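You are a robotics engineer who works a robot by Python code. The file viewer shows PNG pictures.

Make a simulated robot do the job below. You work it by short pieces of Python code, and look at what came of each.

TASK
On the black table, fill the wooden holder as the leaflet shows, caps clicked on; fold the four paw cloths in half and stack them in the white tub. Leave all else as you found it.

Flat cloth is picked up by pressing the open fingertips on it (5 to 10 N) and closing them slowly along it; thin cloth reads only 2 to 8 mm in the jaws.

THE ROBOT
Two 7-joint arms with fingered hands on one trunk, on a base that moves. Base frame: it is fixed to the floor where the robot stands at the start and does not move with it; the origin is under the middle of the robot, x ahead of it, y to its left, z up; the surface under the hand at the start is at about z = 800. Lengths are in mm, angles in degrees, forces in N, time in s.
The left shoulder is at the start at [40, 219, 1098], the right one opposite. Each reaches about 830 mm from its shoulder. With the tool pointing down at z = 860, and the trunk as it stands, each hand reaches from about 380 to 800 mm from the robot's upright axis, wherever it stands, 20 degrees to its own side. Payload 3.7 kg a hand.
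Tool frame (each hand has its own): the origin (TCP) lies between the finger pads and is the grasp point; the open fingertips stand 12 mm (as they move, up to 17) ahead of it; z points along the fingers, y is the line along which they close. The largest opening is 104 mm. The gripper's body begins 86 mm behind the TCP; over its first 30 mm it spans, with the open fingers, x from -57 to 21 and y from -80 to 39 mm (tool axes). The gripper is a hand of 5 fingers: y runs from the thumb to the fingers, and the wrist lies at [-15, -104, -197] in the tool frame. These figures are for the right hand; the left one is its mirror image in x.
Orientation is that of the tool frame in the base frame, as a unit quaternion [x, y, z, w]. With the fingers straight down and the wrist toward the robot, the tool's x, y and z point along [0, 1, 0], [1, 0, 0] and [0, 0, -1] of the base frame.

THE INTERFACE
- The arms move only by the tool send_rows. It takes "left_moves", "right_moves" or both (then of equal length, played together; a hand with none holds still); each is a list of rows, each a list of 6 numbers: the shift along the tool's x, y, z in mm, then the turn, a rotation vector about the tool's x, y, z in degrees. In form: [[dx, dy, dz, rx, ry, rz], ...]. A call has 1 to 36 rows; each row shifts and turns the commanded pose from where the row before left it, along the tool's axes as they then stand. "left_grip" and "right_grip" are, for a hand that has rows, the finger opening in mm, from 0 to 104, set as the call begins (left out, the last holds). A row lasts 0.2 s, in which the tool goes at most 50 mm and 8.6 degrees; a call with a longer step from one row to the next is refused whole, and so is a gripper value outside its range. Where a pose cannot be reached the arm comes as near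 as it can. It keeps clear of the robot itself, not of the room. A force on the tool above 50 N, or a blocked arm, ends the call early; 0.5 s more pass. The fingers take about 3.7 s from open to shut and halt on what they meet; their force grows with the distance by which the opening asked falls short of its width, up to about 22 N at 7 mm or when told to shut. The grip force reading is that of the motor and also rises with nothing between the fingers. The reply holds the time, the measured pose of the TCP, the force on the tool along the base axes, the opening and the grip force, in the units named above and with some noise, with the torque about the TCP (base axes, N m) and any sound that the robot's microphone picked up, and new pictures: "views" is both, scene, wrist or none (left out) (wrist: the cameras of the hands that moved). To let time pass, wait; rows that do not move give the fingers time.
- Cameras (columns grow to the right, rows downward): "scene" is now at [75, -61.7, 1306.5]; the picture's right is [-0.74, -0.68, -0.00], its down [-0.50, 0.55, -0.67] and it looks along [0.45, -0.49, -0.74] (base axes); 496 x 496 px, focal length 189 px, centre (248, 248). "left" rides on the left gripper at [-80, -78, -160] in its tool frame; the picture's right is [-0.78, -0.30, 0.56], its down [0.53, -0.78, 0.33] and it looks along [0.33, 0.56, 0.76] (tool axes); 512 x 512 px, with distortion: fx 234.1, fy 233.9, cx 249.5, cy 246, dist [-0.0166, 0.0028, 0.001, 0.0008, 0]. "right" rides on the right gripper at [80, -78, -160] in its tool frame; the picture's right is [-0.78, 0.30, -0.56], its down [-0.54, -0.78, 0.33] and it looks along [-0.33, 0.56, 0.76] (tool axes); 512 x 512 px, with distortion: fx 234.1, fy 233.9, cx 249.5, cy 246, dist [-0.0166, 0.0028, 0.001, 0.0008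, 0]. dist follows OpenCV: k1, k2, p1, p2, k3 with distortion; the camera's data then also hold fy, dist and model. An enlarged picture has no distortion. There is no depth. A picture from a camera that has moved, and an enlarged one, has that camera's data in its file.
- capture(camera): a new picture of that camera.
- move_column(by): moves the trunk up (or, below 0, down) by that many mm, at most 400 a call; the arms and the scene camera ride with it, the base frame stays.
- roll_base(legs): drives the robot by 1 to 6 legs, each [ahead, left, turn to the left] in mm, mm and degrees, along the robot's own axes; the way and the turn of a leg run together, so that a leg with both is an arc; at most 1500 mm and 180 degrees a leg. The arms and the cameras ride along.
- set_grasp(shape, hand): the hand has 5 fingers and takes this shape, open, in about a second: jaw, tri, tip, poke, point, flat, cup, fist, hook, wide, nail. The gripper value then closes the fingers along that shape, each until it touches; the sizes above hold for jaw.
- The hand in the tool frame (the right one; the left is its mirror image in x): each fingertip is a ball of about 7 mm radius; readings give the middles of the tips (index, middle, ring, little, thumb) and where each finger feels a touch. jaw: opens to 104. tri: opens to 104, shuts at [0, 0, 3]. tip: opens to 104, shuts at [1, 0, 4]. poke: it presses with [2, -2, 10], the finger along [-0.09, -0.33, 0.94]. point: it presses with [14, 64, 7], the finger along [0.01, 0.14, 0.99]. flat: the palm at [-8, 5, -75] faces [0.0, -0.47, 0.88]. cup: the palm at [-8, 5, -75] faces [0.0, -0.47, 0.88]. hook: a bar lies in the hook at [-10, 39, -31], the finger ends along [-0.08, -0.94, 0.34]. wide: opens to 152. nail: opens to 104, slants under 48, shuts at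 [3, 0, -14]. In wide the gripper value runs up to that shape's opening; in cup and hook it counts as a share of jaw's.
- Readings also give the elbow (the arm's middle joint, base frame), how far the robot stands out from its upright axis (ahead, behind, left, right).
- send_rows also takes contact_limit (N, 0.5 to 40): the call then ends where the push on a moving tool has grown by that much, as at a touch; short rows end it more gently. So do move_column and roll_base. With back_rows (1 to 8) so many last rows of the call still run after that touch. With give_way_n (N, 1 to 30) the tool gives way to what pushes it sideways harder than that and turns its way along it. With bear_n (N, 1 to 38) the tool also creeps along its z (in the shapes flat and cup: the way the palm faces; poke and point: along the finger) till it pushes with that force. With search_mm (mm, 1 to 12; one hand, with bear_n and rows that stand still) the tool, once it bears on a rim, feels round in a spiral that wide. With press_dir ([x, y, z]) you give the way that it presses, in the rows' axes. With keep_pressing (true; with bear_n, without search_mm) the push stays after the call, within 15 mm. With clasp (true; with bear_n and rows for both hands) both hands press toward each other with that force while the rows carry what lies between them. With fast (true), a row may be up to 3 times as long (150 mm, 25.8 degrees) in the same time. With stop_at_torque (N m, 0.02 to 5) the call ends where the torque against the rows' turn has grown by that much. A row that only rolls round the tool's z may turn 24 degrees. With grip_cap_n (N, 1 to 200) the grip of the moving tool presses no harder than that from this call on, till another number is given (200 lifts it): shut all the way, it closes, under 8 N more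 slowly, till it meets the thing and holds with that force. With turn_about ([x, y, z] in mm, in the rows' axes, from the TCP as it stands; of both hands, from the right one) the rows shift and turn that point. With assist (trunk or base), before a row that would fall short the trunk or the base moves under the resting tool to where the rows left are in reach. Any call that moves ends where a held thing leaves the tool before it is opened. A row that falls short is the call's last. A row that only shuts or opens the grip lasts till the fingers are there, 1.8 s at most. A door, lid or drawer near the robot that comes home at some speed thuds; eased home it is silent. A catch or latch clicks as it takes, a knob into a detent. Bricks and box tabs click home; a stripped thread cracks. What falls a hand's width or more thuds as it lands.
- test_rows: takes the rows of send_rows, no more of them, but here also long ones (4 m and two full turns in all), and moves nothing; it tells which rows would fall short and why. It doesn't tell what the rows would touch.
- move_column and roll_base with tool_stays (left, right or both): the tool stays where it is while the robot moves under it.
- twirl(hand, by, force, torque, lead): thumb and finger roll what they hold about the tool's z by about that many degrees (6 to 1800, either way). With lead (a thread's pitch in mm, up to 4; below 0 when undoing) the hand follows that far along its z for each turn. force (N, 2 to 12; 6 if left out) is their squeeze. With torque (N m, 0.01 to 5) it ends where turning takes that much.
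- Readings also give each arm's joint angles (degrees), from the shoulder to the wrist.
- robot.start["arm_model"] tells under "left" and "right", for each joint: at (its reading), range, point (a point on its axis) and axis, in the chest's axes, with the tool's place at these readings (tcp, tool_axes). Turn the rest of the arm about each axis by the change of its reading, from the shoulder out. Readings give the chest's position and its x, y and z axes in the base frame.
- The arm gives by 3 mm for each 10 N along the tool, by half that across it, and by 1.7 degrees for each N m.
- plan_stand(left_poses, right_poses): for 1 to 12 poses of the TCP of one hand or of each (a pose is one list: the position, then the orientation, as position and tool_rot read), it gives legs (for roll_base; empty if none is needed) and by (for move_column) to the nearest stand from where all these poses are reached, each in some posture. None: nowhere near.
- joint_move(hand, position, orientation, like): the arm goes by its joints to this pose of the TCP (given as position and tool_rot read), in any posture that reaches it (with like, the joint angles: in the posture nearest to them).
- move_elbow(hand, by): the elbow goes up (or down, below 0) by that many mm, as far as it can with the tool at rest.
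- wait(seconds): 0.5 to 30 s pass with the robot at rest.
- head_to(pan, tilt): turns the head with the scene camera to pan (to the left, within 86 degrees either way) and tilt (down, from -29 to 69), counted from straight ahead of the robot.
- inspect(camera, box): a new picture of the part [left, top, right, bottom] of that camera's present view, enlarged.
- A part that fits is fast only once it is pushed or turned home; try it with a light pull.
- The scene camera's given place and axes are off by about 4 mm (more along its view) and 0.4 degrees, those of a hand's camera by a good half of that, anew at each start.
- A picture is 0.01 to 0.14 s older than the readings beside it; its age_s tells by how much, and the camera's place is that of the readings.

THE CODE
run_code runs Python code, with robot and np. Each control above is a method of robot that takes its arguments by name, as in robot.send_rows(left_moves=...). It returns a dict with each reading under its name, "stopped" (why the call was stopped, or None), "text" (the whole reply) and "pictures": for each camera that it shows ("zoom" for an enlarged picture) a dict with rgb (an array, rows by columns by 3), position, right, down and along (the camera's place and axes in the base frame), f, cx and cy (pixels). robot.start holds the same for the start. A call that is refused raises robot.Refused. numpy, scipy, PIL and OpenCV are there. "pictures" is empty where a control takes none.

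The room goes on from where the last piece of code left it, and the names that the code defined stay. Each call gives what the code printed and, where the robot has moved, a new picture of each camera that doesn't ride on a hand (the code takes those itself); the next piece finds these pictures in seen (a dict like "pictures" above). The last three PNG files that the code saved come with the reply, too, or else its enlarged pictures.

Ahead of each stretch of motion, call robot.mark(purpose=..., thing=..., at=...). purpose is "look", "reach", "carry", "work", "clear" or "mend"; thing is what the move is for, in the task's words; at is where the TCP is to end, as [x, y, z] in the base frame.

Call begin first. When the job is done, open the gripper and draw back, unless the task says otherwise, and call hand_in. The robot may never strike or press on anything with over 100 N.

Request:
begin()

```text
The code runs in /workdir/runs/start0.
clock: 0.0
left_position: [422.5, -72.1, 1076.5]
left_tool_rot: [0.705, 0.709, 0.001, 0.0]
left_wrist_force: [0.0, 0.0, 0.0]
left_wrist_torque: [0.0, 0.0, 0.0]
left_opening: 103.7
left_finger_force: 0.1
left_shape: jaw
left_fingertips: [[-6.0, 57.3, 2.6], [10.3, 58.8, 4.5], [28.1, 60.2, -0.8], [43.5, 57.0, -18.4], [0.2, -59.9, 1.8]]
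left_joint angles: [118.9, 6.9, -86.2, 98.8, -97.7, 94.2, -88.3]
left_elbow: [316.9, 236.9, 1253.0]
right_position: [368.0, -377.2, 1074.4]
right_tool_rot: [0.706, 0.708, 0.004, 0.001]
right_wrist_force: [0.0, 0.0, 0.0]
right_wrist_torque: [0.0, 0.0, 0.0]
right_opening: 103.7
right_finger_force: 0.1
right_shape: jaw
right_fingertips: [[5.0, 57.6, 3.1], [-11.2, 59.5, 3.7], [-28.3, 58.9, 0.2], [-43.0, 56.8, -18.6], [-0.8, -58.9, 2.3]]
right_joint angles: [15.7, 93.3, 20.7, 122.4, 92.1, -87.3, 33.5]
right_elbow: [51.0, -534.9, 1128.1]
trunk travel left (down, up): [-335.0, 136.0]
robot x, y, heading: [2.4, 0.3, 0.0]
stands out: [500.0, 380.0, 290.0, 600.0]
chest position: [1.1, -2.4, 1097.5]
chest axes: [[1.0, 0.0, -0.0009], [0.0, 1.0, 0.0022], [0.0009, -0.0022, 1.0]]
head pan, tilt: [-47.5, 47.8]
at 0 s; pictures: scene
```

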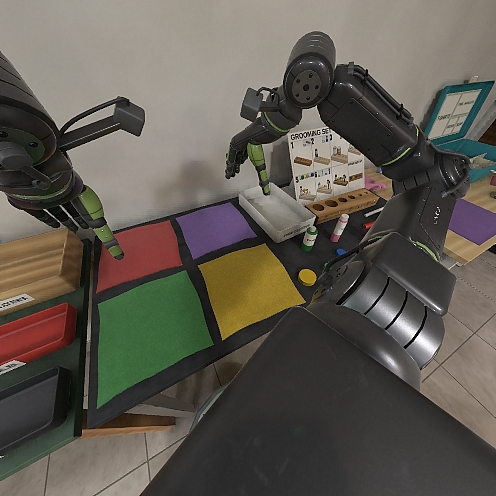

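```python
from PIL import Image
import json
print(robot.start.keys())
print(robot.start['arm_model'])
def save(p,name,scale=1):
    im=Image.fromarray(p['rgb'])
    if scale!=1: im=im.resize((int(im.width*scale),int(im.height*scale)),Image.LANCZOS)
    im.save(name)
r=robot.inspect(camera='scene',box=[270,110,400,240]); z=r['pictures']['zoom']; print({k:v for k,v in z.items() if k!='rgb'}, z['rgb'].shape); save(z,'a.png')
r=robot.capture(camera='left'); L0=r['pictures']['left']; save(L0,'b.png',2);print({k:v for k,v in L0.items() if k!='rgb'})
r=robot.capture(camera='right'); R0=r['pictures']['right']; save(R0,'c.png',2);print({k:v for k,v in R0.items() if k!='rgb'})
```

```text
dict_keys(['stopped', 'text', 'clock', 'left_position', 'left_tool_rot', 'left_wrist_force', 'left_wrist_torque', 'left_opening', 'left_finger_force', 'left_shape', 'left_fingertips', 'left_joint angles', 'left_elbow', 'right_position', 'right_tool_rot', 'right_wrist_force', 'right_wrist_torque', 'right_opening', 'right_finger_force', 'right_shape', 'right_fingertips', 'right_joint angles', 'right_elbow', 'trunk travel left (down, up)', 'robot x, y, heading', 'stands out', 'chest position', 'chest axes', 'head pan, tilt', 'pictures', 'arm_model'])
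{'left': {'at': [118.88, 6.89, -86.18, 98.84, -97.73, 94.22, -88.25], 'range': [[-66.0, 170.0], [-23.0, 147.0], [-147.0, 147.0], [2.0, 144.0], [-164.0, 164.0], [-115.0, 115.0], [-172.0, 172.0]], 'point': [[39.0, 153.0, 0.3], [39.0, 221.5, 0.1], [121.7, 233.0, 45.8], [316.1, 240.1, 154.8], [327.7, 146.0, 168.7], [315.4, -52.5, 177.3], [348.6, -52.4, 133.5]], 'axis': [[0.0, -1.0, 0.0022], [-0.4838, 0.0019, 0.8752], [-0.8689, -0.121, -0.48], [0.4897, -0.0681, -0.8692], [0.0619, 0.9971, -0.0433], [0.796, -0.0232, 0.6049], [-0.6051, -0.0017, 0.7961]], 'slides': [False, False, False, False, False, False, False], 'tcp': [420.7, -67.4, -19.5], 'tool_axes': [[-0.0069, 1.0, -0.0031], [1.0, 0.0069, 0.0041], [0.0041, -0.0031, -1.0]]}, 'right': {'at': [15.7, 93.35, 20.66, 122.38, 92.13, -87.33, 33.46], 'range': [[-66.0, 170.0], [-23.0, 147.0], [-147.0, 147.0], [2.0, 144.0], [-164.0, 164.0], [-115.0, 115.0], [-172.0, 172.0]], 'point': [[39.0, -148.2, 0.9], [39.0, -216.8, 1.1], [37.5, -311.7, 6.6], [50.1, -532.9, 31.5], [122.9, -497.7, 82.8], [260.0, -387.6, 176.3], [293.5, -387.6, 132.6]], 'axis': [[0.0, -1.0, 0.0022], [-0.9624, -0.0006, -0.2715], [-0.0158, -0.9982, 0.0583], [-0.5931, 0.0564, 0.8031], [0.6883, 0.553, 0.4695], [0.4394, -0.8328, 0.3367], [0.6087, 0.0004, -0.7934]], 'slides': [False, False, False, False, False, False, False], 'tcp': [366.1, -372.7, -20.1], 'tool_axes': [[-0.0023, 1.0, -0.0013], [1.0, 0.0023, 0.0087], [0.0087, -0.0013, -1.0]]}}
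{'position': array([  75. ,  -61.7, 1306.5]), 'right': array([-0.7375, -0.6754, -0.0008]), 'down': array([-0.5012,  0.5481, -0.6696]), 'along': array([ 0.4527, -0.4934, -0.7427]), 'f': 722.2, 'cx': -83.9, 'cy': 526.5, 'age_s': 0.019} (496, 496, 3)
{'position': array([ 344.2, -153.9, 1236.2]), 'right': array([-0.2899, -0.7768, -0.559 ]), 'down': array([-0.779 ,  0.5308, -0.3337]), 'along': array([ 0.556 ,  0.3388, -0.759 ]), 'f': 234.1, 'cx': 249.5, 'cy': 246.0, 'fy': 233.9, 'dist': array([-0.0166,  0.0028,  0.001 ,  0.0008,  0.    ]), 'model': 'radial', 'age_s': 0.032}
{'position': array([ 289. , -297.7, 1233.7]), 'right': array([ 0.2929, -0.7777,  0.5563]), 'down': array([-0.7736, -0.5347, -0.3402]), 'along': array([ 0.562 , -0.3306, -0.7582]), 'f': 234.1, 'cx': 249.5, 'cy': 246.0, 'fy': 233.9, 'dist': array([-0.0166,  0.0028,  0.001 ,  0.0008,  0.    ]), 'model': 'radial', 'age_s': 0.037}
at 0 s; pictures: a.png, b.png, c.png
```

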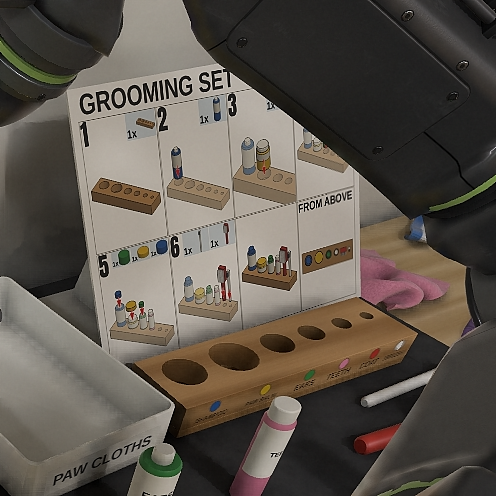

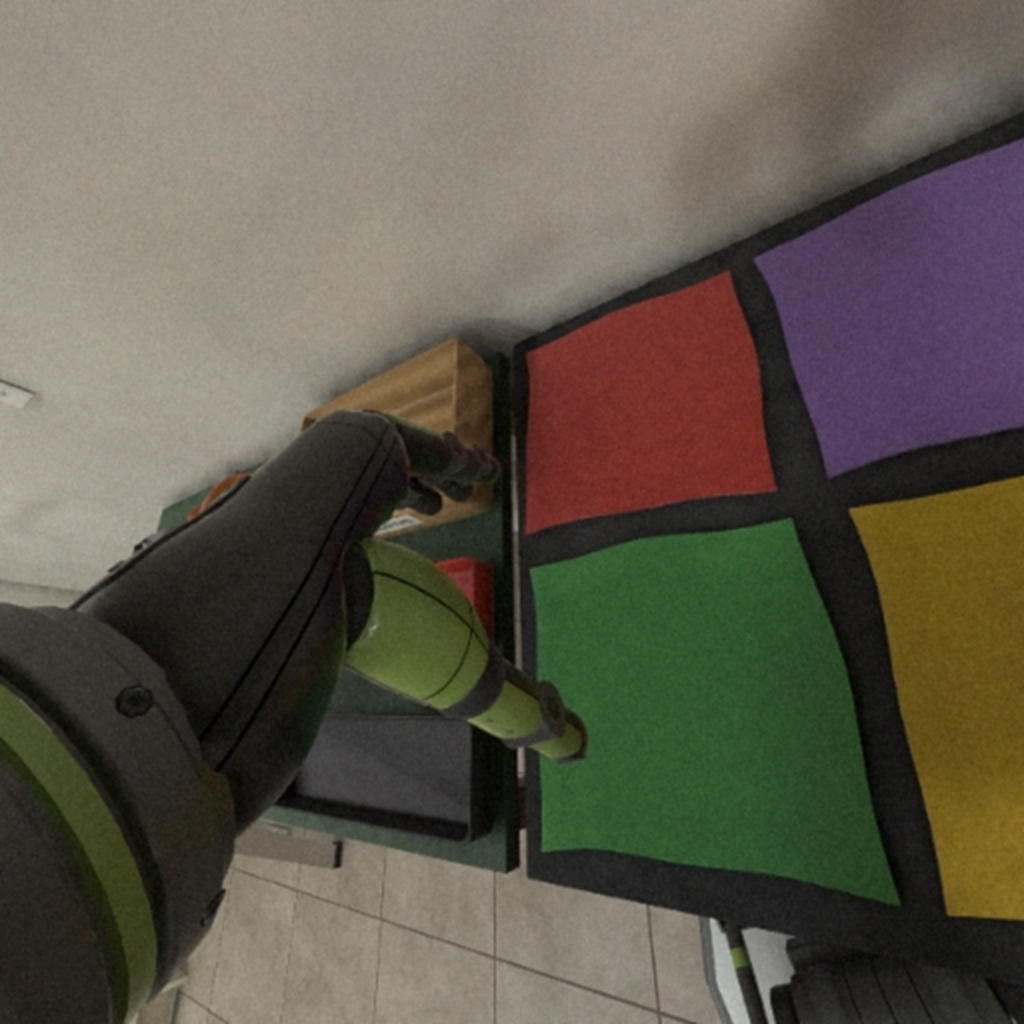

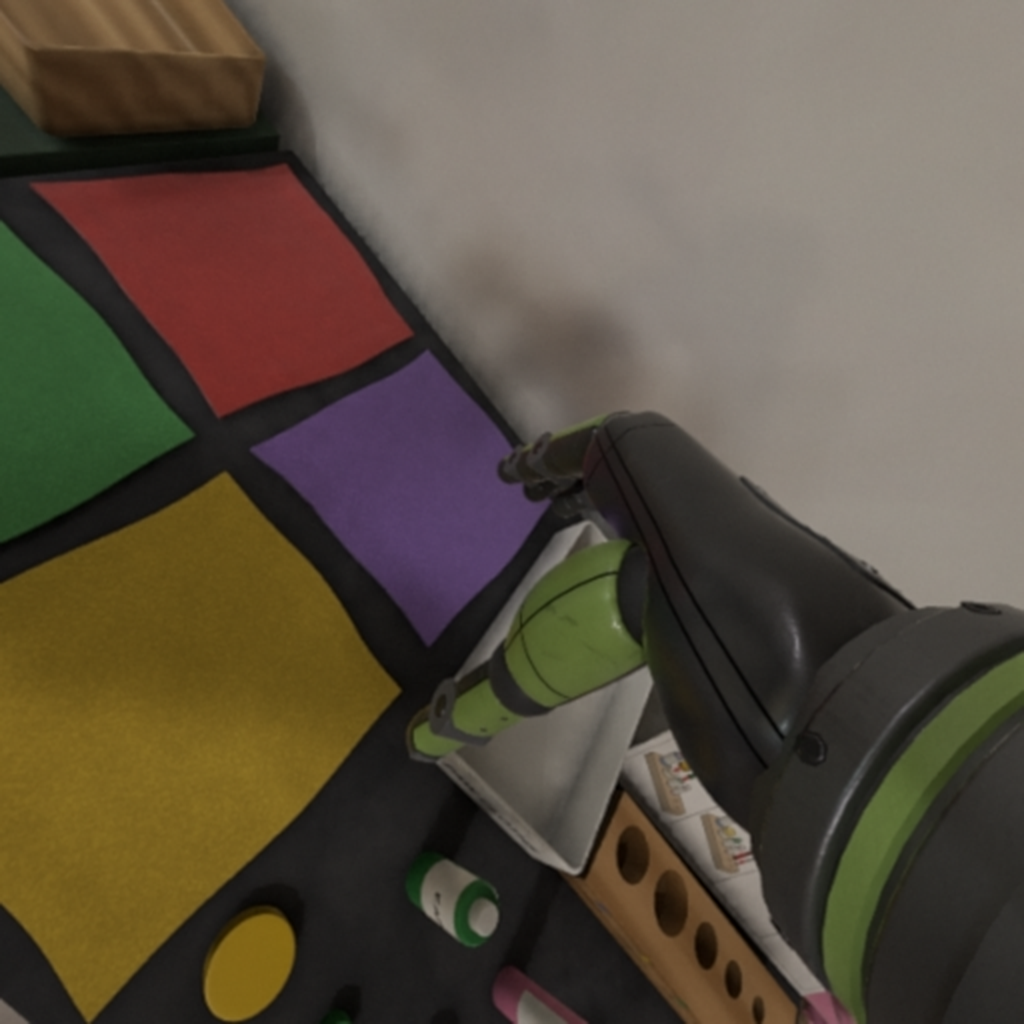

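```python
import cv2
from scipy.spatial.transform import Rotation as Rot
np.set_printoptions(precision=1,suppress=True,linewidth=160)
def zoom(cam,box,name=None,scale=2):
    z=robot.inspect(camera=cam,box=list(box))['pictures']['zoom']
    if name: save(z,name,scale)
    return z
def ray(p,u,v):
    fy=p.get('fy',p['f'])
    if 'dist' in p and p['dist'] is not None:
        K=np.array([[p['f'],0,p['cx']],[0,fy,p['cy']],[0,0,1.]])
        x,y=cv2.undistortPoints(np.array([[[u,v]]],float),K,np.array(p['dist'],float))[0,0]
    else: x,y=(u-p['cx'])/p['f'],(v-p['cy'])/fy
    d=np.array(p['right'])*x+np.array(p['down'])*y+np.array(p['along'])
    return np.array(p['position'],float),d/np.linalg.norm(d)
def onz(p,u,v,z):
    o,d=ray(p,u,v); return o+d*(z-o[2])/d[2]
def proj(p,P):
    P=np.asarray(P,float); q=P-np.array(p['position'])
    Z=q@np.array(p['along']); x=q@np.array(p['right'])/Z; y=q@np.array(p['down'])/Z
    if 'dist' in p and p['dist'] is not None:
        k1,k2,p1,p2,k3=p['dist']; r2=x*x+y*y; f=1+k1*r2+k2*r2*r2+k3*r2**3
        x,y=x*f+2*p1*x*y+p2*(r2+2*x*x), y*f+p1*(r2+2*y*y)+2*p2*x*y
    return np.stack([x*p['f']+p['cx'],y*p.get('fy',p['f'])+p['cy']],-1)
def tri(*obs):
    A=np.zeros((3,3));b=np.zeros(3);rs=[]
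    for p,u,v in obs:
        o,d=ray(p,u,v);M=np.eye(3)-np.outer(d,d);A+=M;b+=M@o;rs.append((o,M))
    X=np.linalg.solve(A,b)
    return X,[round(float(np.linalg.norm(M@(X-o))),1) for o,M in rs]
def ortho(p,z,xr,yr,s=1.5,name=None,grid=50,gain=1.0):
    # top view: up = +x, left = +y
    xs=np.arange(xr[1],xr[0],-1/s); ys=np.arange(yr[1],yr[0],-1/s)
    X,Y=np.meshgrid(xs,ys,indexing='ij'); P=np.stack([X,Y,np.full_like(X,z)],-1)
    uv=proj(p,P).astype(np.float32)
    im=cv2.remap(p['rgb'],uv[...,0],uv[...,1],cv2.INTER_CUBIC)
    im=np.clip(im.astype(float)*gain,0,255).astype(np.uint8)
    if grid:
        ov=im.copy()
        for x in range(int(np.ceil(xr[0]/grid))*grid,int(xr[1]),grid):
            r=int(round((xr[1]-x)*s)); cv2.line(ov,(0,r),(im.shape[1],r),(0,255,255),1)
        for y in range(int(np.ceil(yr[0]/grid))*grid,int(yr[1]),grid):
            c=int(round((yr[1]-y)*s)); cv2.line(ov,(c,0),(c,im.shape[0]),(0,255,255),1)
        im=cv2.addWeighted(ov,0.35,im,0.65,0)
        for x in range(int(np.ceil(xr[0]/grid))*grid,int(xr[1]),grid):
            r=int(round((xr[1]-x)*s)); cv2.putText(im,str(x),(2,r-2),0,0.4,(0,255,255),1)
        for y in range(int(np.ceil(yr[0]/grid))*grid,int(yr[1]),grid):
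            c=int(round((yr[1]-y)*s)); cv2.putText(im,str(y),(c+2,12),0,0.4,(0,255,255),1)
    if name: Image.fromarray(im).save(name)
    return im
S0=robot.start['pictures']['scene']
za=zoom('scene',[288,130,368,210],'a.png')
zb=zoom('scene',[290,190,400,300],'b.png')
ortho(S0,800,(100,750),(-950,200),1.1,'c.png')
```

```text
at 0 s; pictures: a.png, b.png, c.png
```

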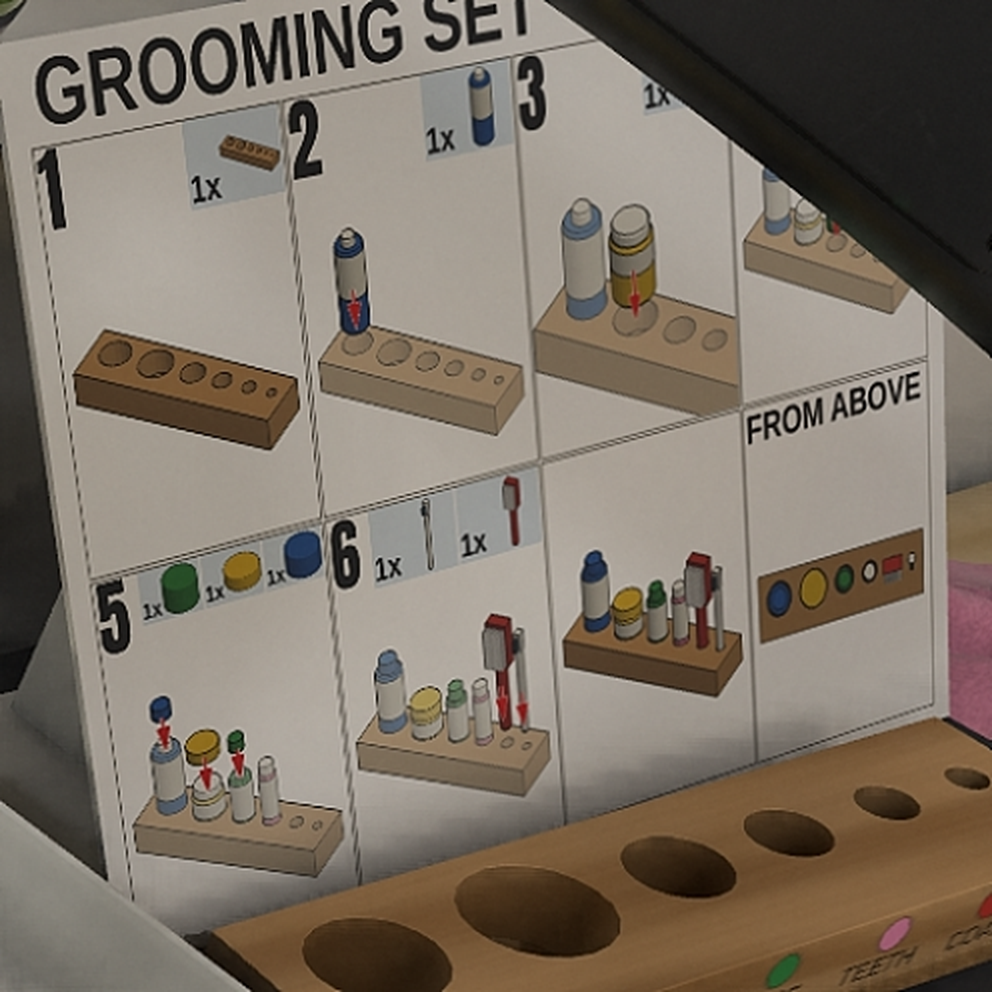

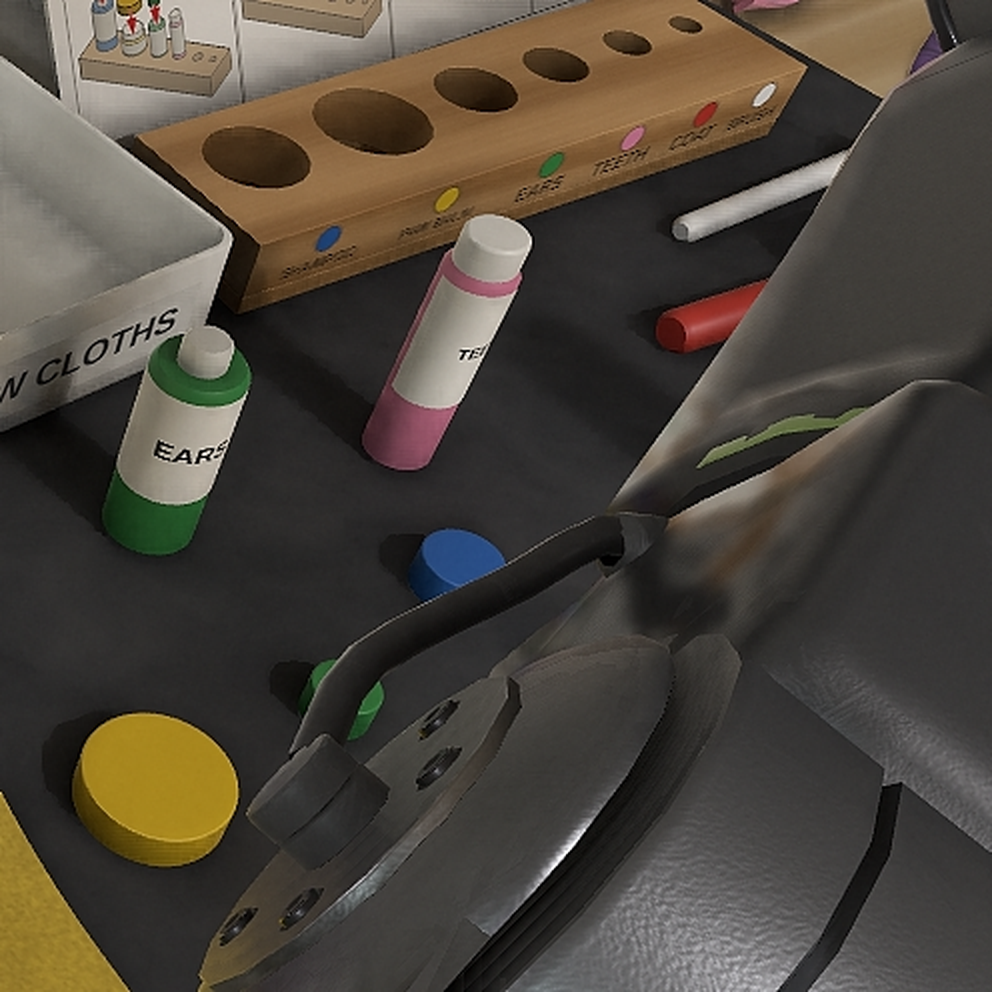

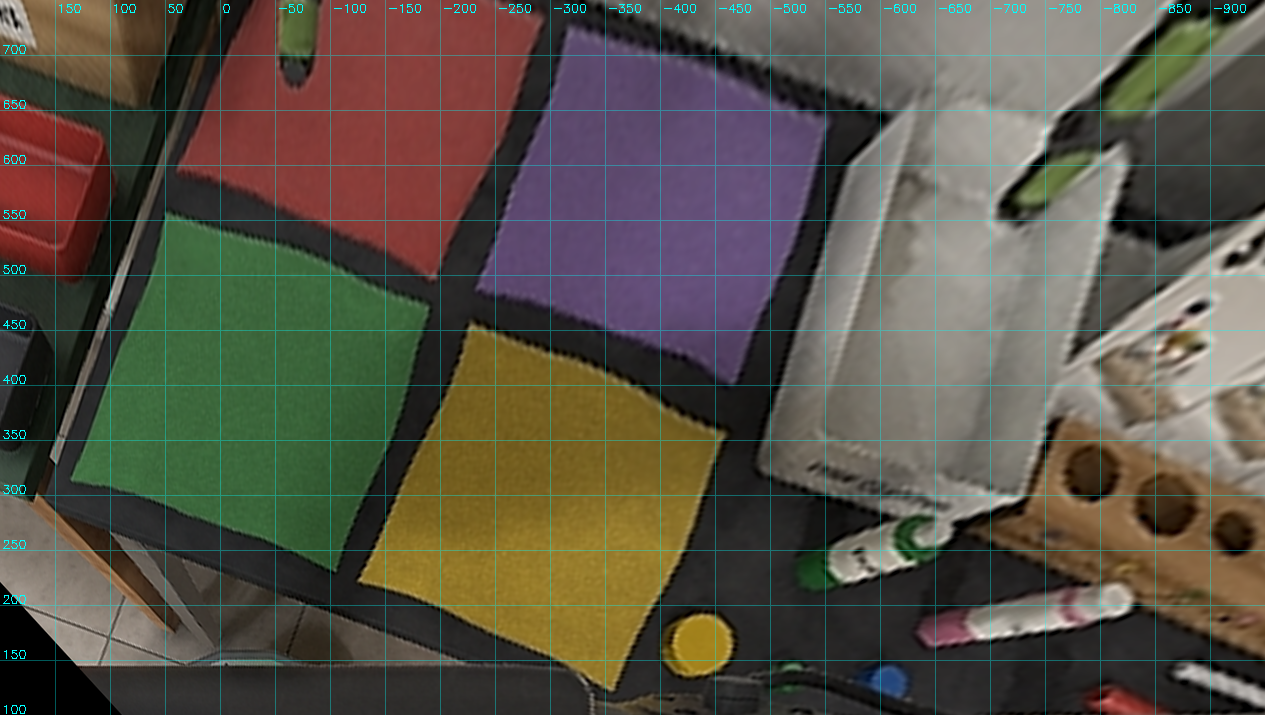

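```python
# corners seen in both hand cameras (coordinates from the 2x pictures)
pts={'red_nr':((776,490),(220,417)),'green_fr':((792,519),(193,435)),'purple_nl':((831,478),(251,450)),'yellow_fl':((849,509),(226,472)),'red_fr':((730,272),(414,335)),'purple_fl':((754,258),(428,350)),'red_nl':((526,533),(30,185)),'red_fl':((527,352),(286,165))}
for k,(a,b) in pts.items():
    X,e=tri((L0,a[0]/2-.25,a[1]/2-.25),(R0,b[0]/2-.25,b[1]/2-.25)); print(k,X,e, proj(S0,X))
save(S0,'a.png',2)
zoom('scene',[376,60,496,280],'b.png')
zoom('scene',[60,330,260,496],'c.png')
```

```text
red_nr [ 500.2 -204.1  802.9] [1.3, 1.3] [183.5 261.7]
green_fr [ 470.4 -199.4  808.2] [1.1, 1.1] [187.2 266.4]
purple_nl [ 486.1 -241.4  806.3] [1.7, 1.7] [194.8 256.9]
yellow_fl [ 458.4 -236.7  803.1] [1.2, 1.2] [199.  262.6]
red_fr [ 731.3 -301.6  803.9] [1.2, 1.2] [170.8 218.3]
purple_fl [ 726.4 -325.5  803.9] [0.4, 0.4] [176.4 216.1]
red_nl [594.   25.8 803.8] [0.7, 0.7] [100.1 289.7]
red_fl [830.1 -70.5 803.2] [1.0, 1.0] [103.3 235.8]
at 0 s; pictures: a.png, b.png, c.png
```

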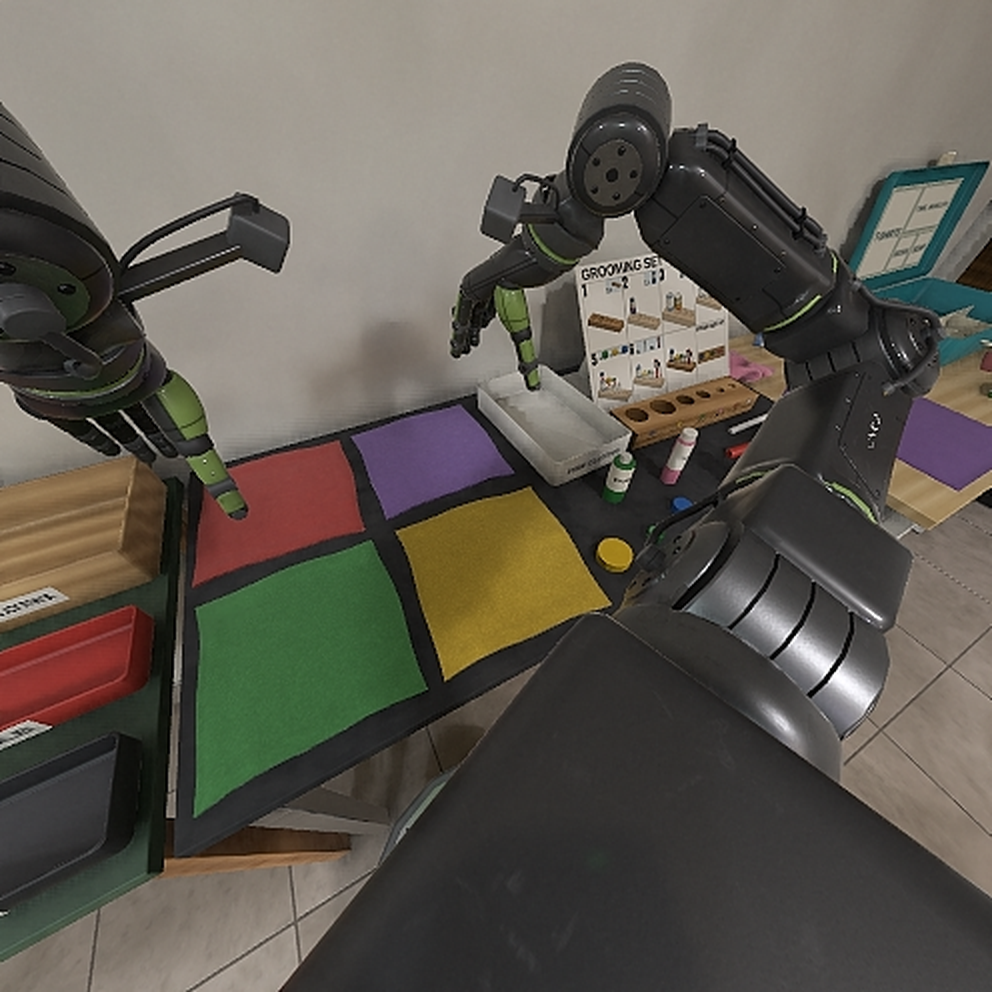

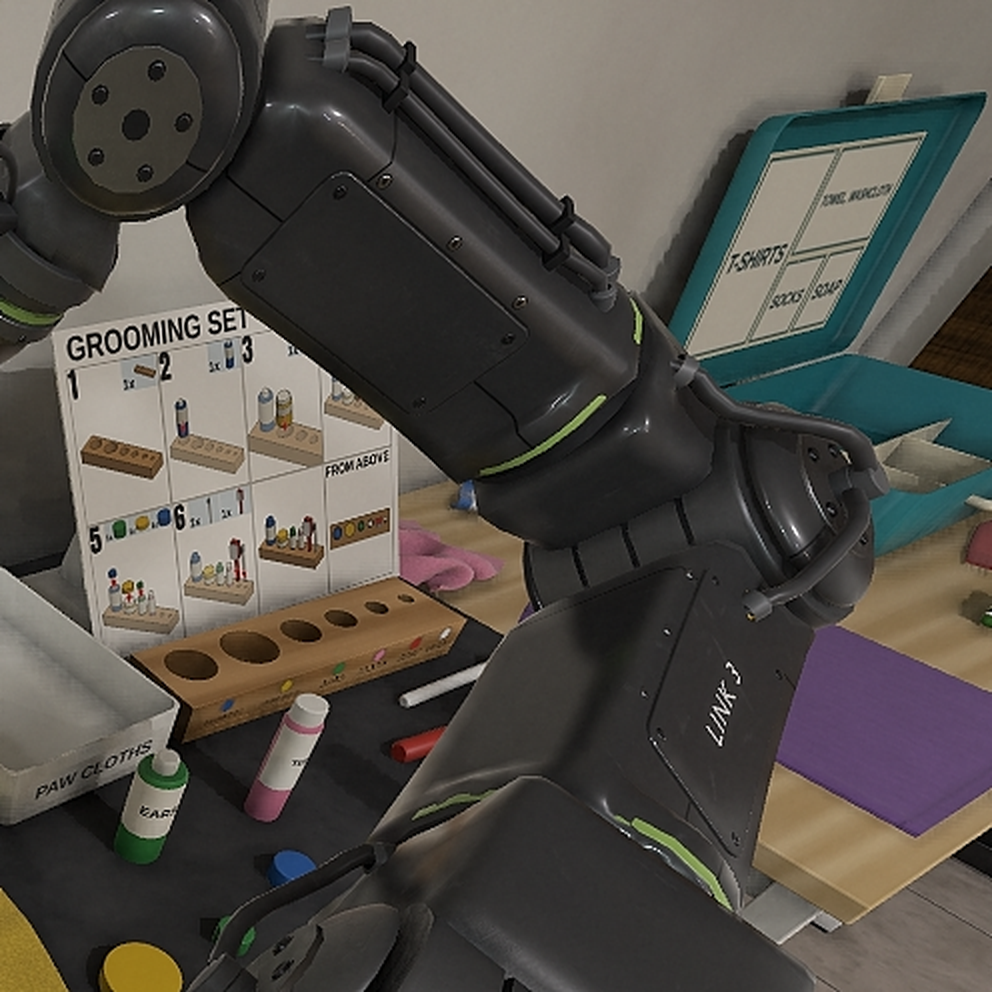

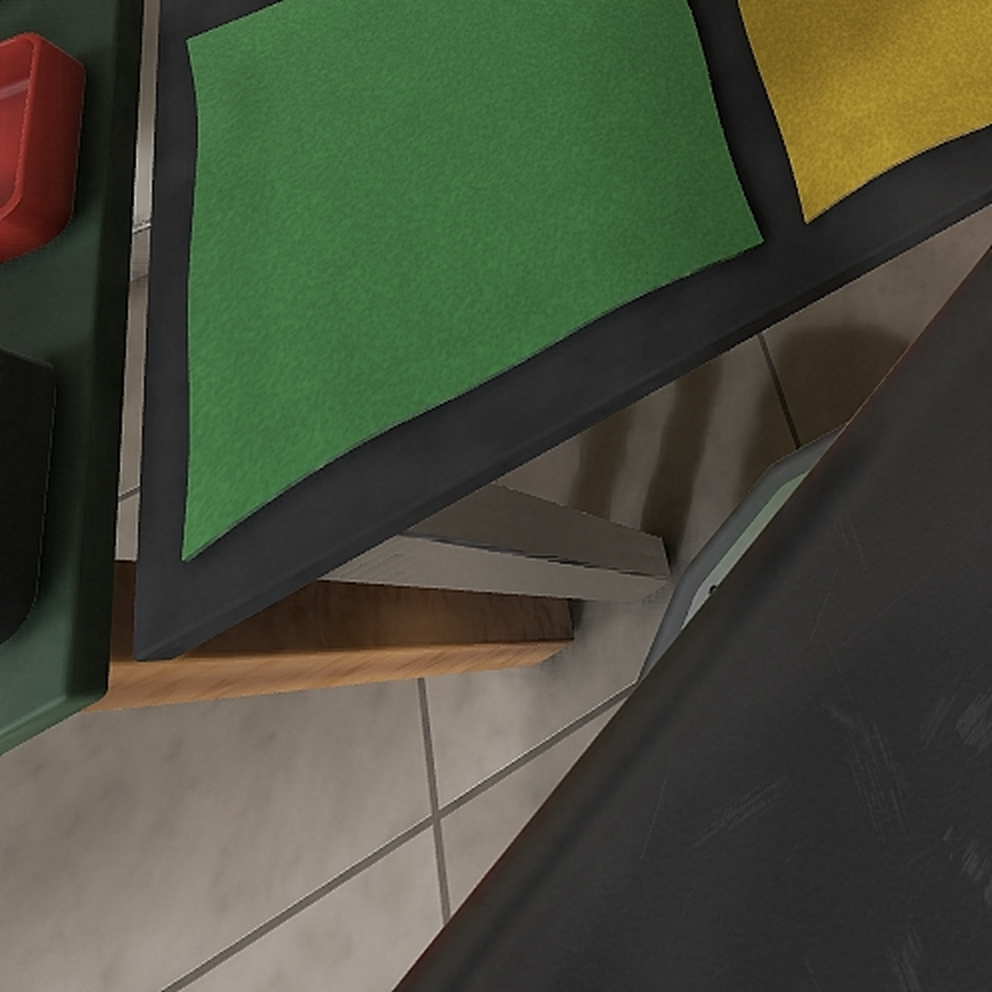

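```python
robot.mark(purpose='look',thing='floor on the way to the wooden holder',at=[368,-377,1074])
r=robot.head_to(pan=-86,tilt=50); S1=r['pictures']['scene']; print(r['text']); save(S1,'a.png',2)
```

```text
clock: 1.4
left_position: [422.5, -72.3, 1076.4]
left_tool_rot: [0.705, 0.709, 0.001, 0.0]
left_wrist_force: [0.3, -0.1, -0.2]
left_wrist_torque: [0.01, 0.02, 0.0]
left_opening: 103.7
left_finger_force: 0.0
left_shape: jaw
left_fingertips: [[-6.0, 57.3, 2.6], [10.3, 58.8, 4.5], [28.1, 60.2, -0.8], [43.5, 57.0, -18.4], [0.2, -59.9, 1.8]]
left_joint angles: [118.9, 6.8, -86.2, 98.7, -97.7, 94.2, -88.3]
left_elbow: [316.9, 236.9, 1253.0]
right_position: [367.7, -377.4, 1074.7]
right_tool_rot: [0.706, 0.708, 0.004, 0.001]
right_wrist_force: [0.1, -0.2, 0.0]
right_wrist_torque: [0.03, 0.01, 0.01]
right_opening: 103.7
right_finger_force: 0.0
right_shape: jaw
right_fingertips: [[5.0, 57.6, 3.1], [-11.2, 59.5, 3.7], [-28.3, 58.9, 0.2], [-43.0, 56.8, -18.6], [-0.8, -58.9, 2.3]]
right_joint angles: [15.8, 93.3, 20.7, 122.3, 92.2, -87.4, 33.4]
right_elbow: [51.0, -534.9, 1128.1]
trunk travel left (down, up): [-335.0, 136.0]
robot x, y, heading: [2.4, 0.3, 0.0]
stands out: [500.0, 380.0, 280.0, 600.0]
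chest position: [1.0, -2.4, 1097.5]
chest axes: [[1.0, 0.0, -0.0009], [0.0, 1.0, 0.0022], [0.0009, -0.0022, 1.0]]
head pan, tilt: [-86.0, 50.0]
at 1 s; pictures: scene, a.png
```

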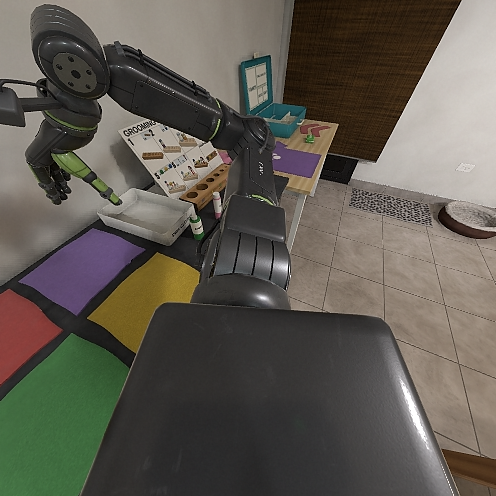

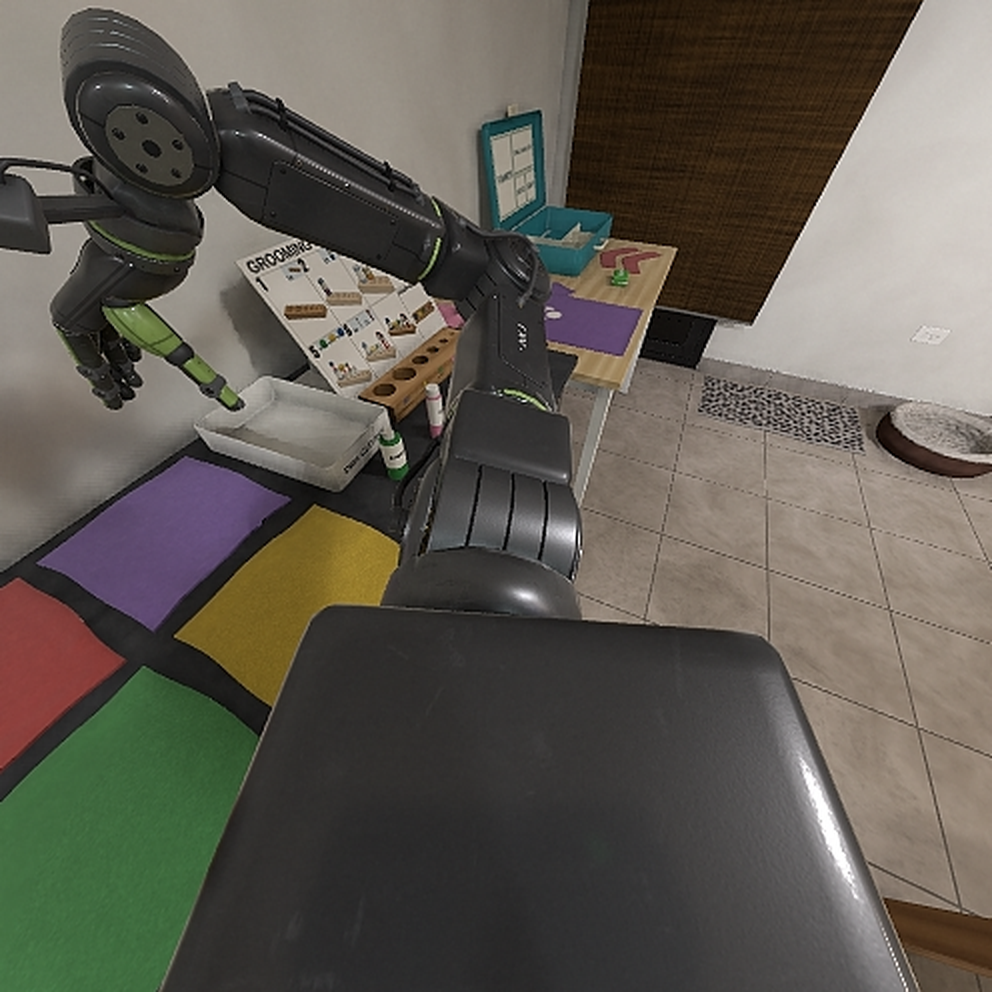

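```python
zoom('scene',[396,396,496,496],'a.png')
for uv in [(443,449),(495,458),(495,488),(452,475)]:
    print(uv,[onz(S1,*uv,z) for z in (0,450,750)])
ortho(S1,0,(-1800,600),(-2200,300),0.45,'b.png',grid=200)
```

```text
(443, 449) [array([-910.5,   10.4,    0. ]), array([-587.,  -21.,  450.]), array([-371.3,  -41.9,  750. ])]
(495, 458) [array([-1135.3,    23.6,     0. ]), array([-734.2,  -12.3,  450. ]), array([-466.8,  -36.3,  750. ])]
(495, 488) [array([-1067.6,   117. ,     0. ]), array([-689.9,   48.8,  450. ]), array([-438. ,    3.4,  750. ])]
(452, 475) [array([-903.4,   91.6,   -0. ]), array([-582.3,   32.2,  450. ]), array([-368.3,   -7.4,  750. ])]
at 1 s; pictures: a.png, b.png
```

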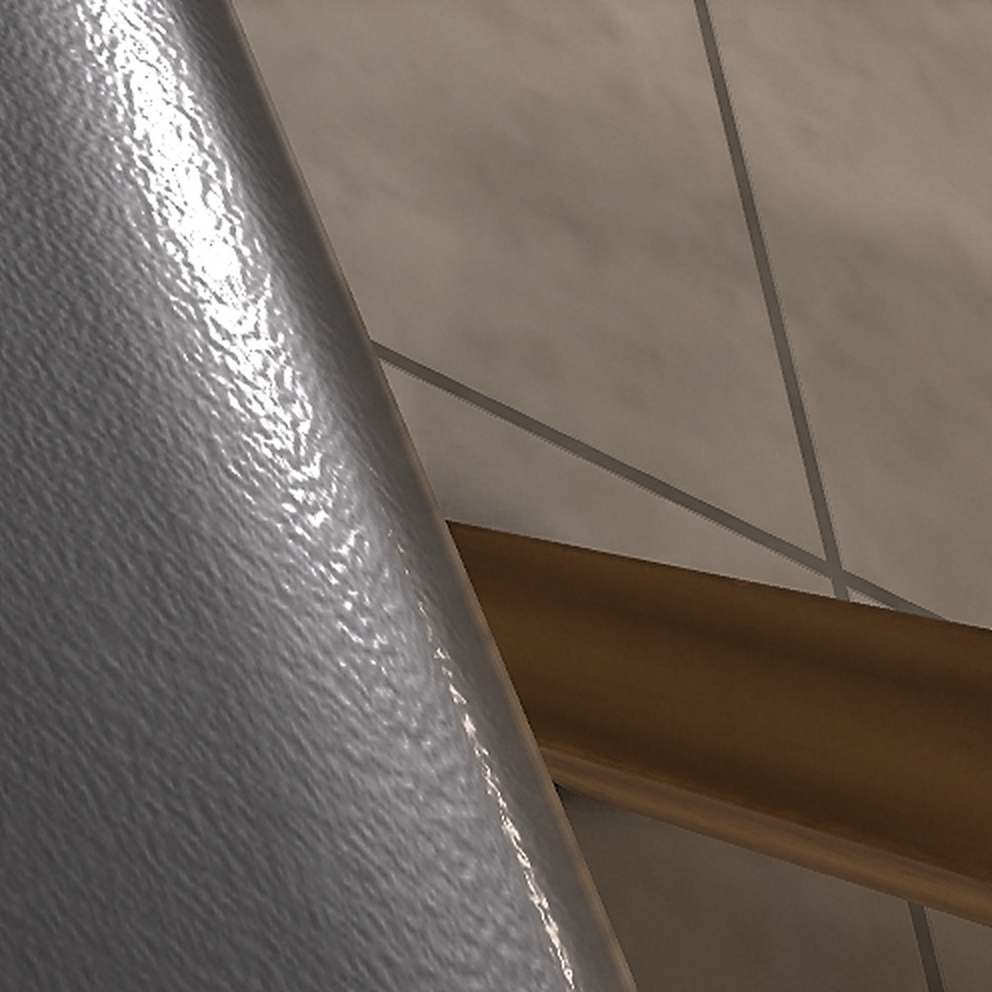

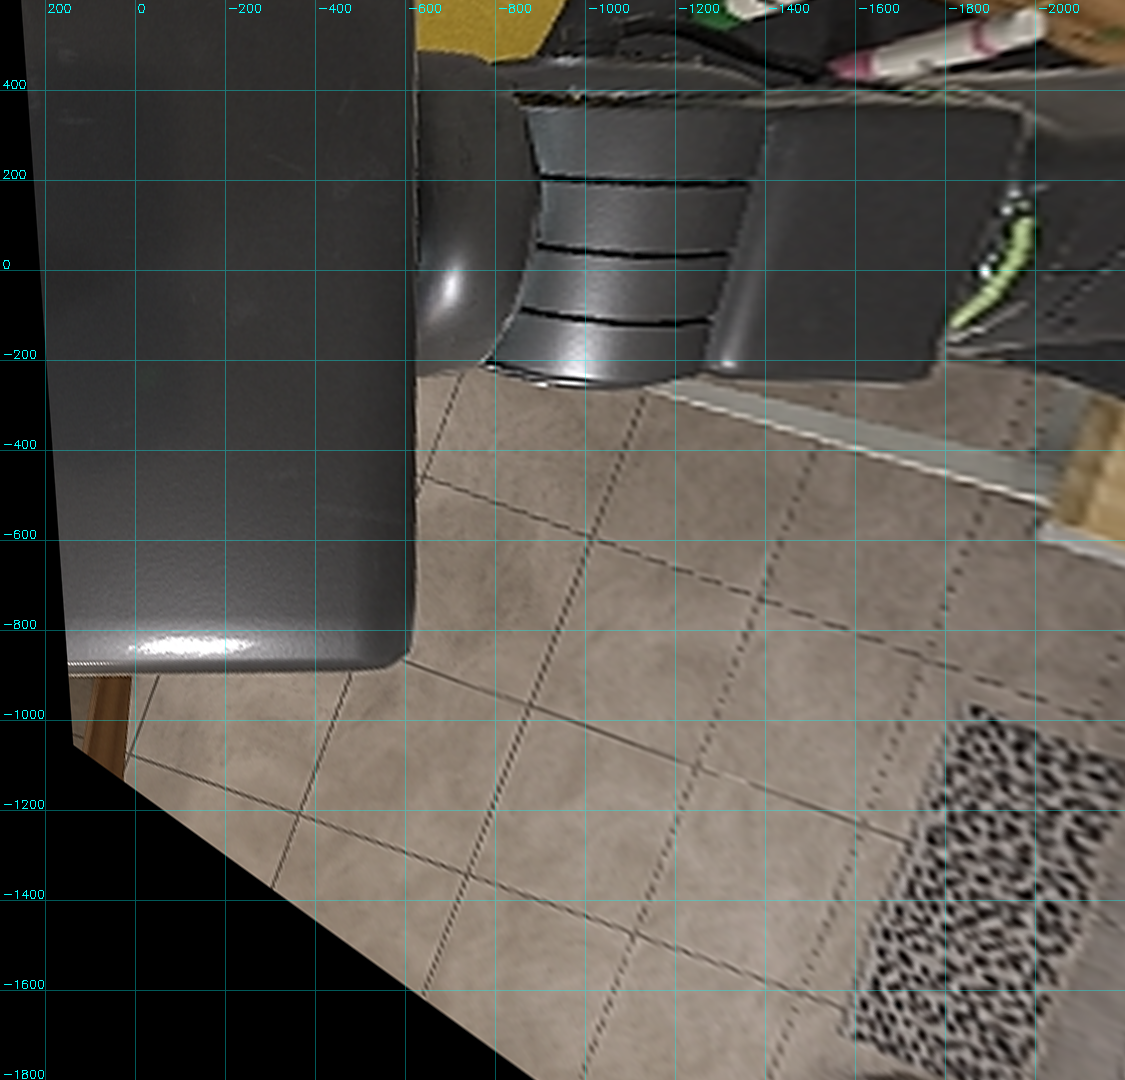

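```python
def zb2full(box,u,v,sc=2):
    w=max(box[2]-box[0],box[3]-box[1]); k=w/496/sc
    return box[0]+u*k, box[1]+v*k
for uv in [(155,0),(136,655),(500,462),(992,185)]:
    u,v=230-100+0,0
    print(uv,onz(S0,60+uv[0]*200/992,313+uv[1]*200/992,802), onz(S0,60+uv[0]*200/992,296+uv[1]*200/992,802))
ortho(L0,802,(100,900),(-450,250),1.3,'a.png',gain=1.5)
ortho(S1,802,(-400,700),(-1300,100),0.8,'b.png')
```

```text
(155, 0) [537.6  70.2 802. ] [593.   51.6 802. ]
(136, 655) [270.1 166.2 802. ] [295.1 158.1 802. ]
(500, 462) [219.8  45.1 802. ] [245.1  30.3 802. ]
(992, 185) [ 136.7 -171.3  802. ] [ 162.  -201.4  802. ]
at 1 s; pictures: a.png, b.png
```

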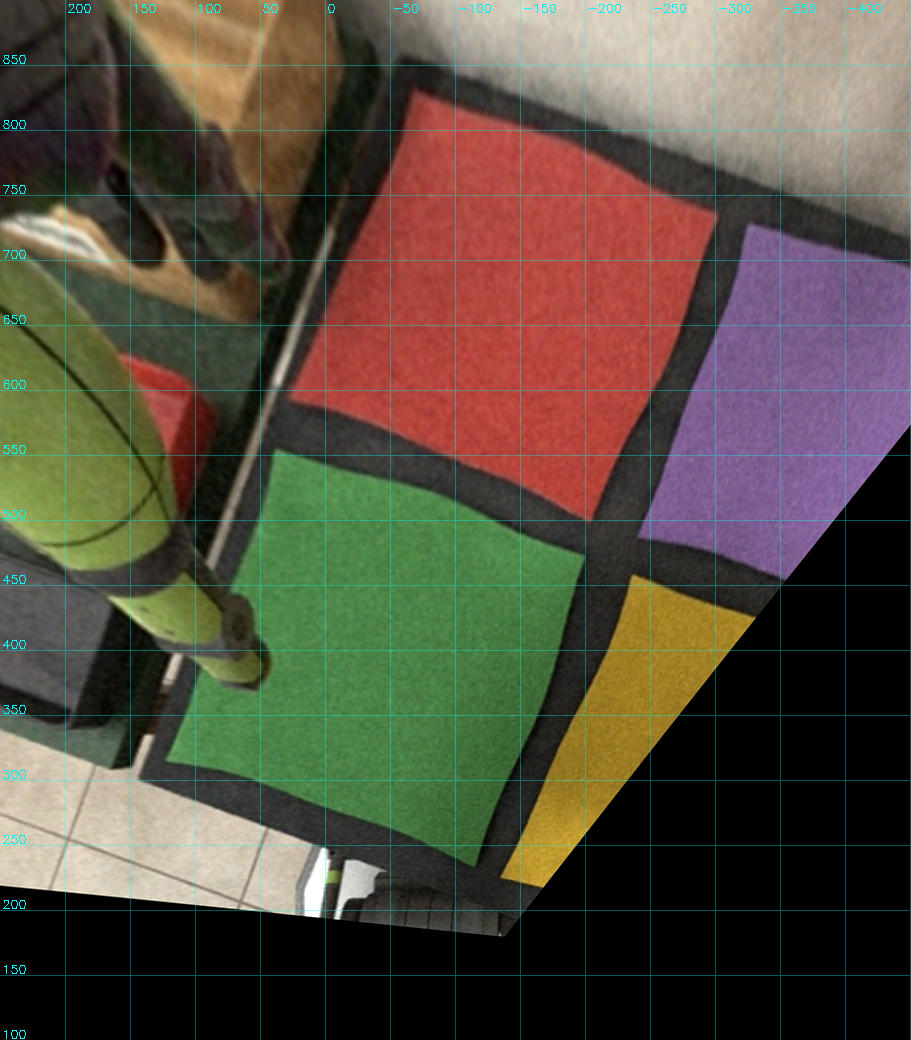

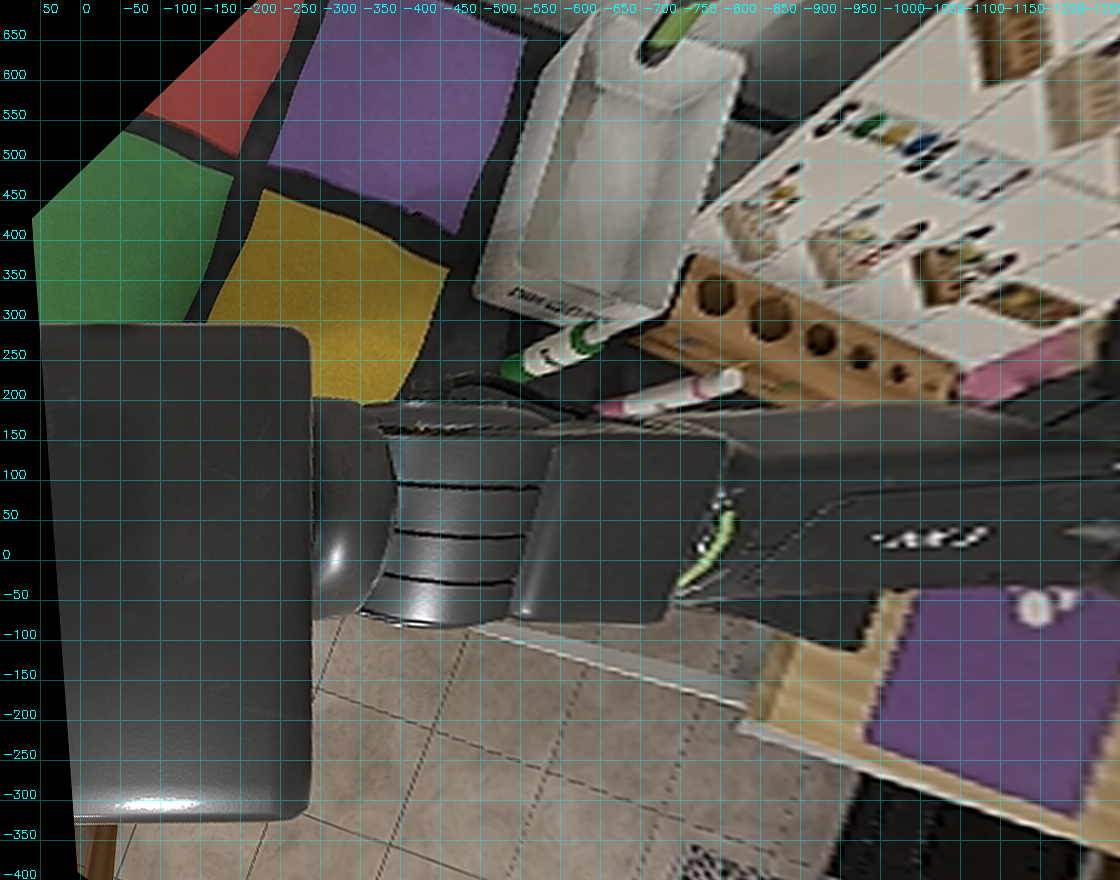

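```python
TH=np.radians(-20.0)
RT=Rot.from_euler('z',TH).as_matrix()   # table frame -> base frame  (a, l, z)
def T2B(p): return RT@np.asarray(p,float)
def B2T(p): return RT.T@np.asarray(p,float)
def tcam(p):
    q=dict(p)
    for k in('position','right','down','along'): q[k]=B2T(p[k])
    return q
tgt=T2B([-110,-540,0]); 
robot.mark(purpose='reach',thing='wooden holder and the grooming things',at=list(map(float,tgt+T2B([368,-377,1074]))))
r=robot.roll_base(legs=[[-205,-515,-20]]); print(r['text'])
r=robot.head_to(pan=-10,tilt=48); S2=tcam(r['pictures']['scene']); save(S2,'a.png',2)
ST=r
```

```text
clock: 5.5
left_position: [90.2, -675.6, 1076.3]
left_tool_rot: [0.811, 0.585, 0.001, 0.0]
left_wrist_force: [-0.2, -0.5, -0.4]
left_wrist_torque: [0.06, -0.03, 0.03]
left_opening: 103.7
left_finger_force: 0.0
left_shape: jaw
left_fingertips: [[-6.0, 57.3, 2.6], [10.3, 58.8, 4.5], [28.1, 60.2, -0.8], [43.5, 57.0, -18.4], [0.2, -59.9, 1.8]]
left_joint angles: [118.9, 6.9, -86.2, 98.8, -97.7, 94.2, -88.3]
left_elbow: [90.0, -349.2, 1252.8]
right_position: [-60.3, -946.9, 1074.9]
right_tool_rot: [0.813, 0.583, 0.004, 0.002]
right_wrist_force: [0.2, -0.1, -0.1]
right_wrist_torque: [0.0, 0.01, 0.0]
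right_opening: 103.7
right_finger_force: 0.0
right_shape: jaw
right_fingertips: [[5.0, 57.6, 3.1], [-11.2, 59.5, 3.7], [-28.3, 58.9, 0.2], [-43.0, 56.8, -18.6], [-0.8, -58.9, 2.3]]
right_joint angles: [15.8, 93.4, 20.7, 122.3, 92.2, -87.4, 33.4]
right_elbow: [-410.9, -995.1, 1127.9]
trunk travel left (down, up): [-335.0, 136.0]
robot x, y, heading: [-290.3, -470.8, -18.9]
stands out: [500.0, 380.0, 290.0, 600.0]
chest position: [-286.5, -473.8, 1097.4]
chest axes: [[0.9466, -0.3223, -0.0008], [0.3223, 0.9466, 0.0021], [0.0001, -0.0023, 1.0]]
head pan, tilt: [-86.0, 50.0]
at 7 s; pictures: scene, a.png
```

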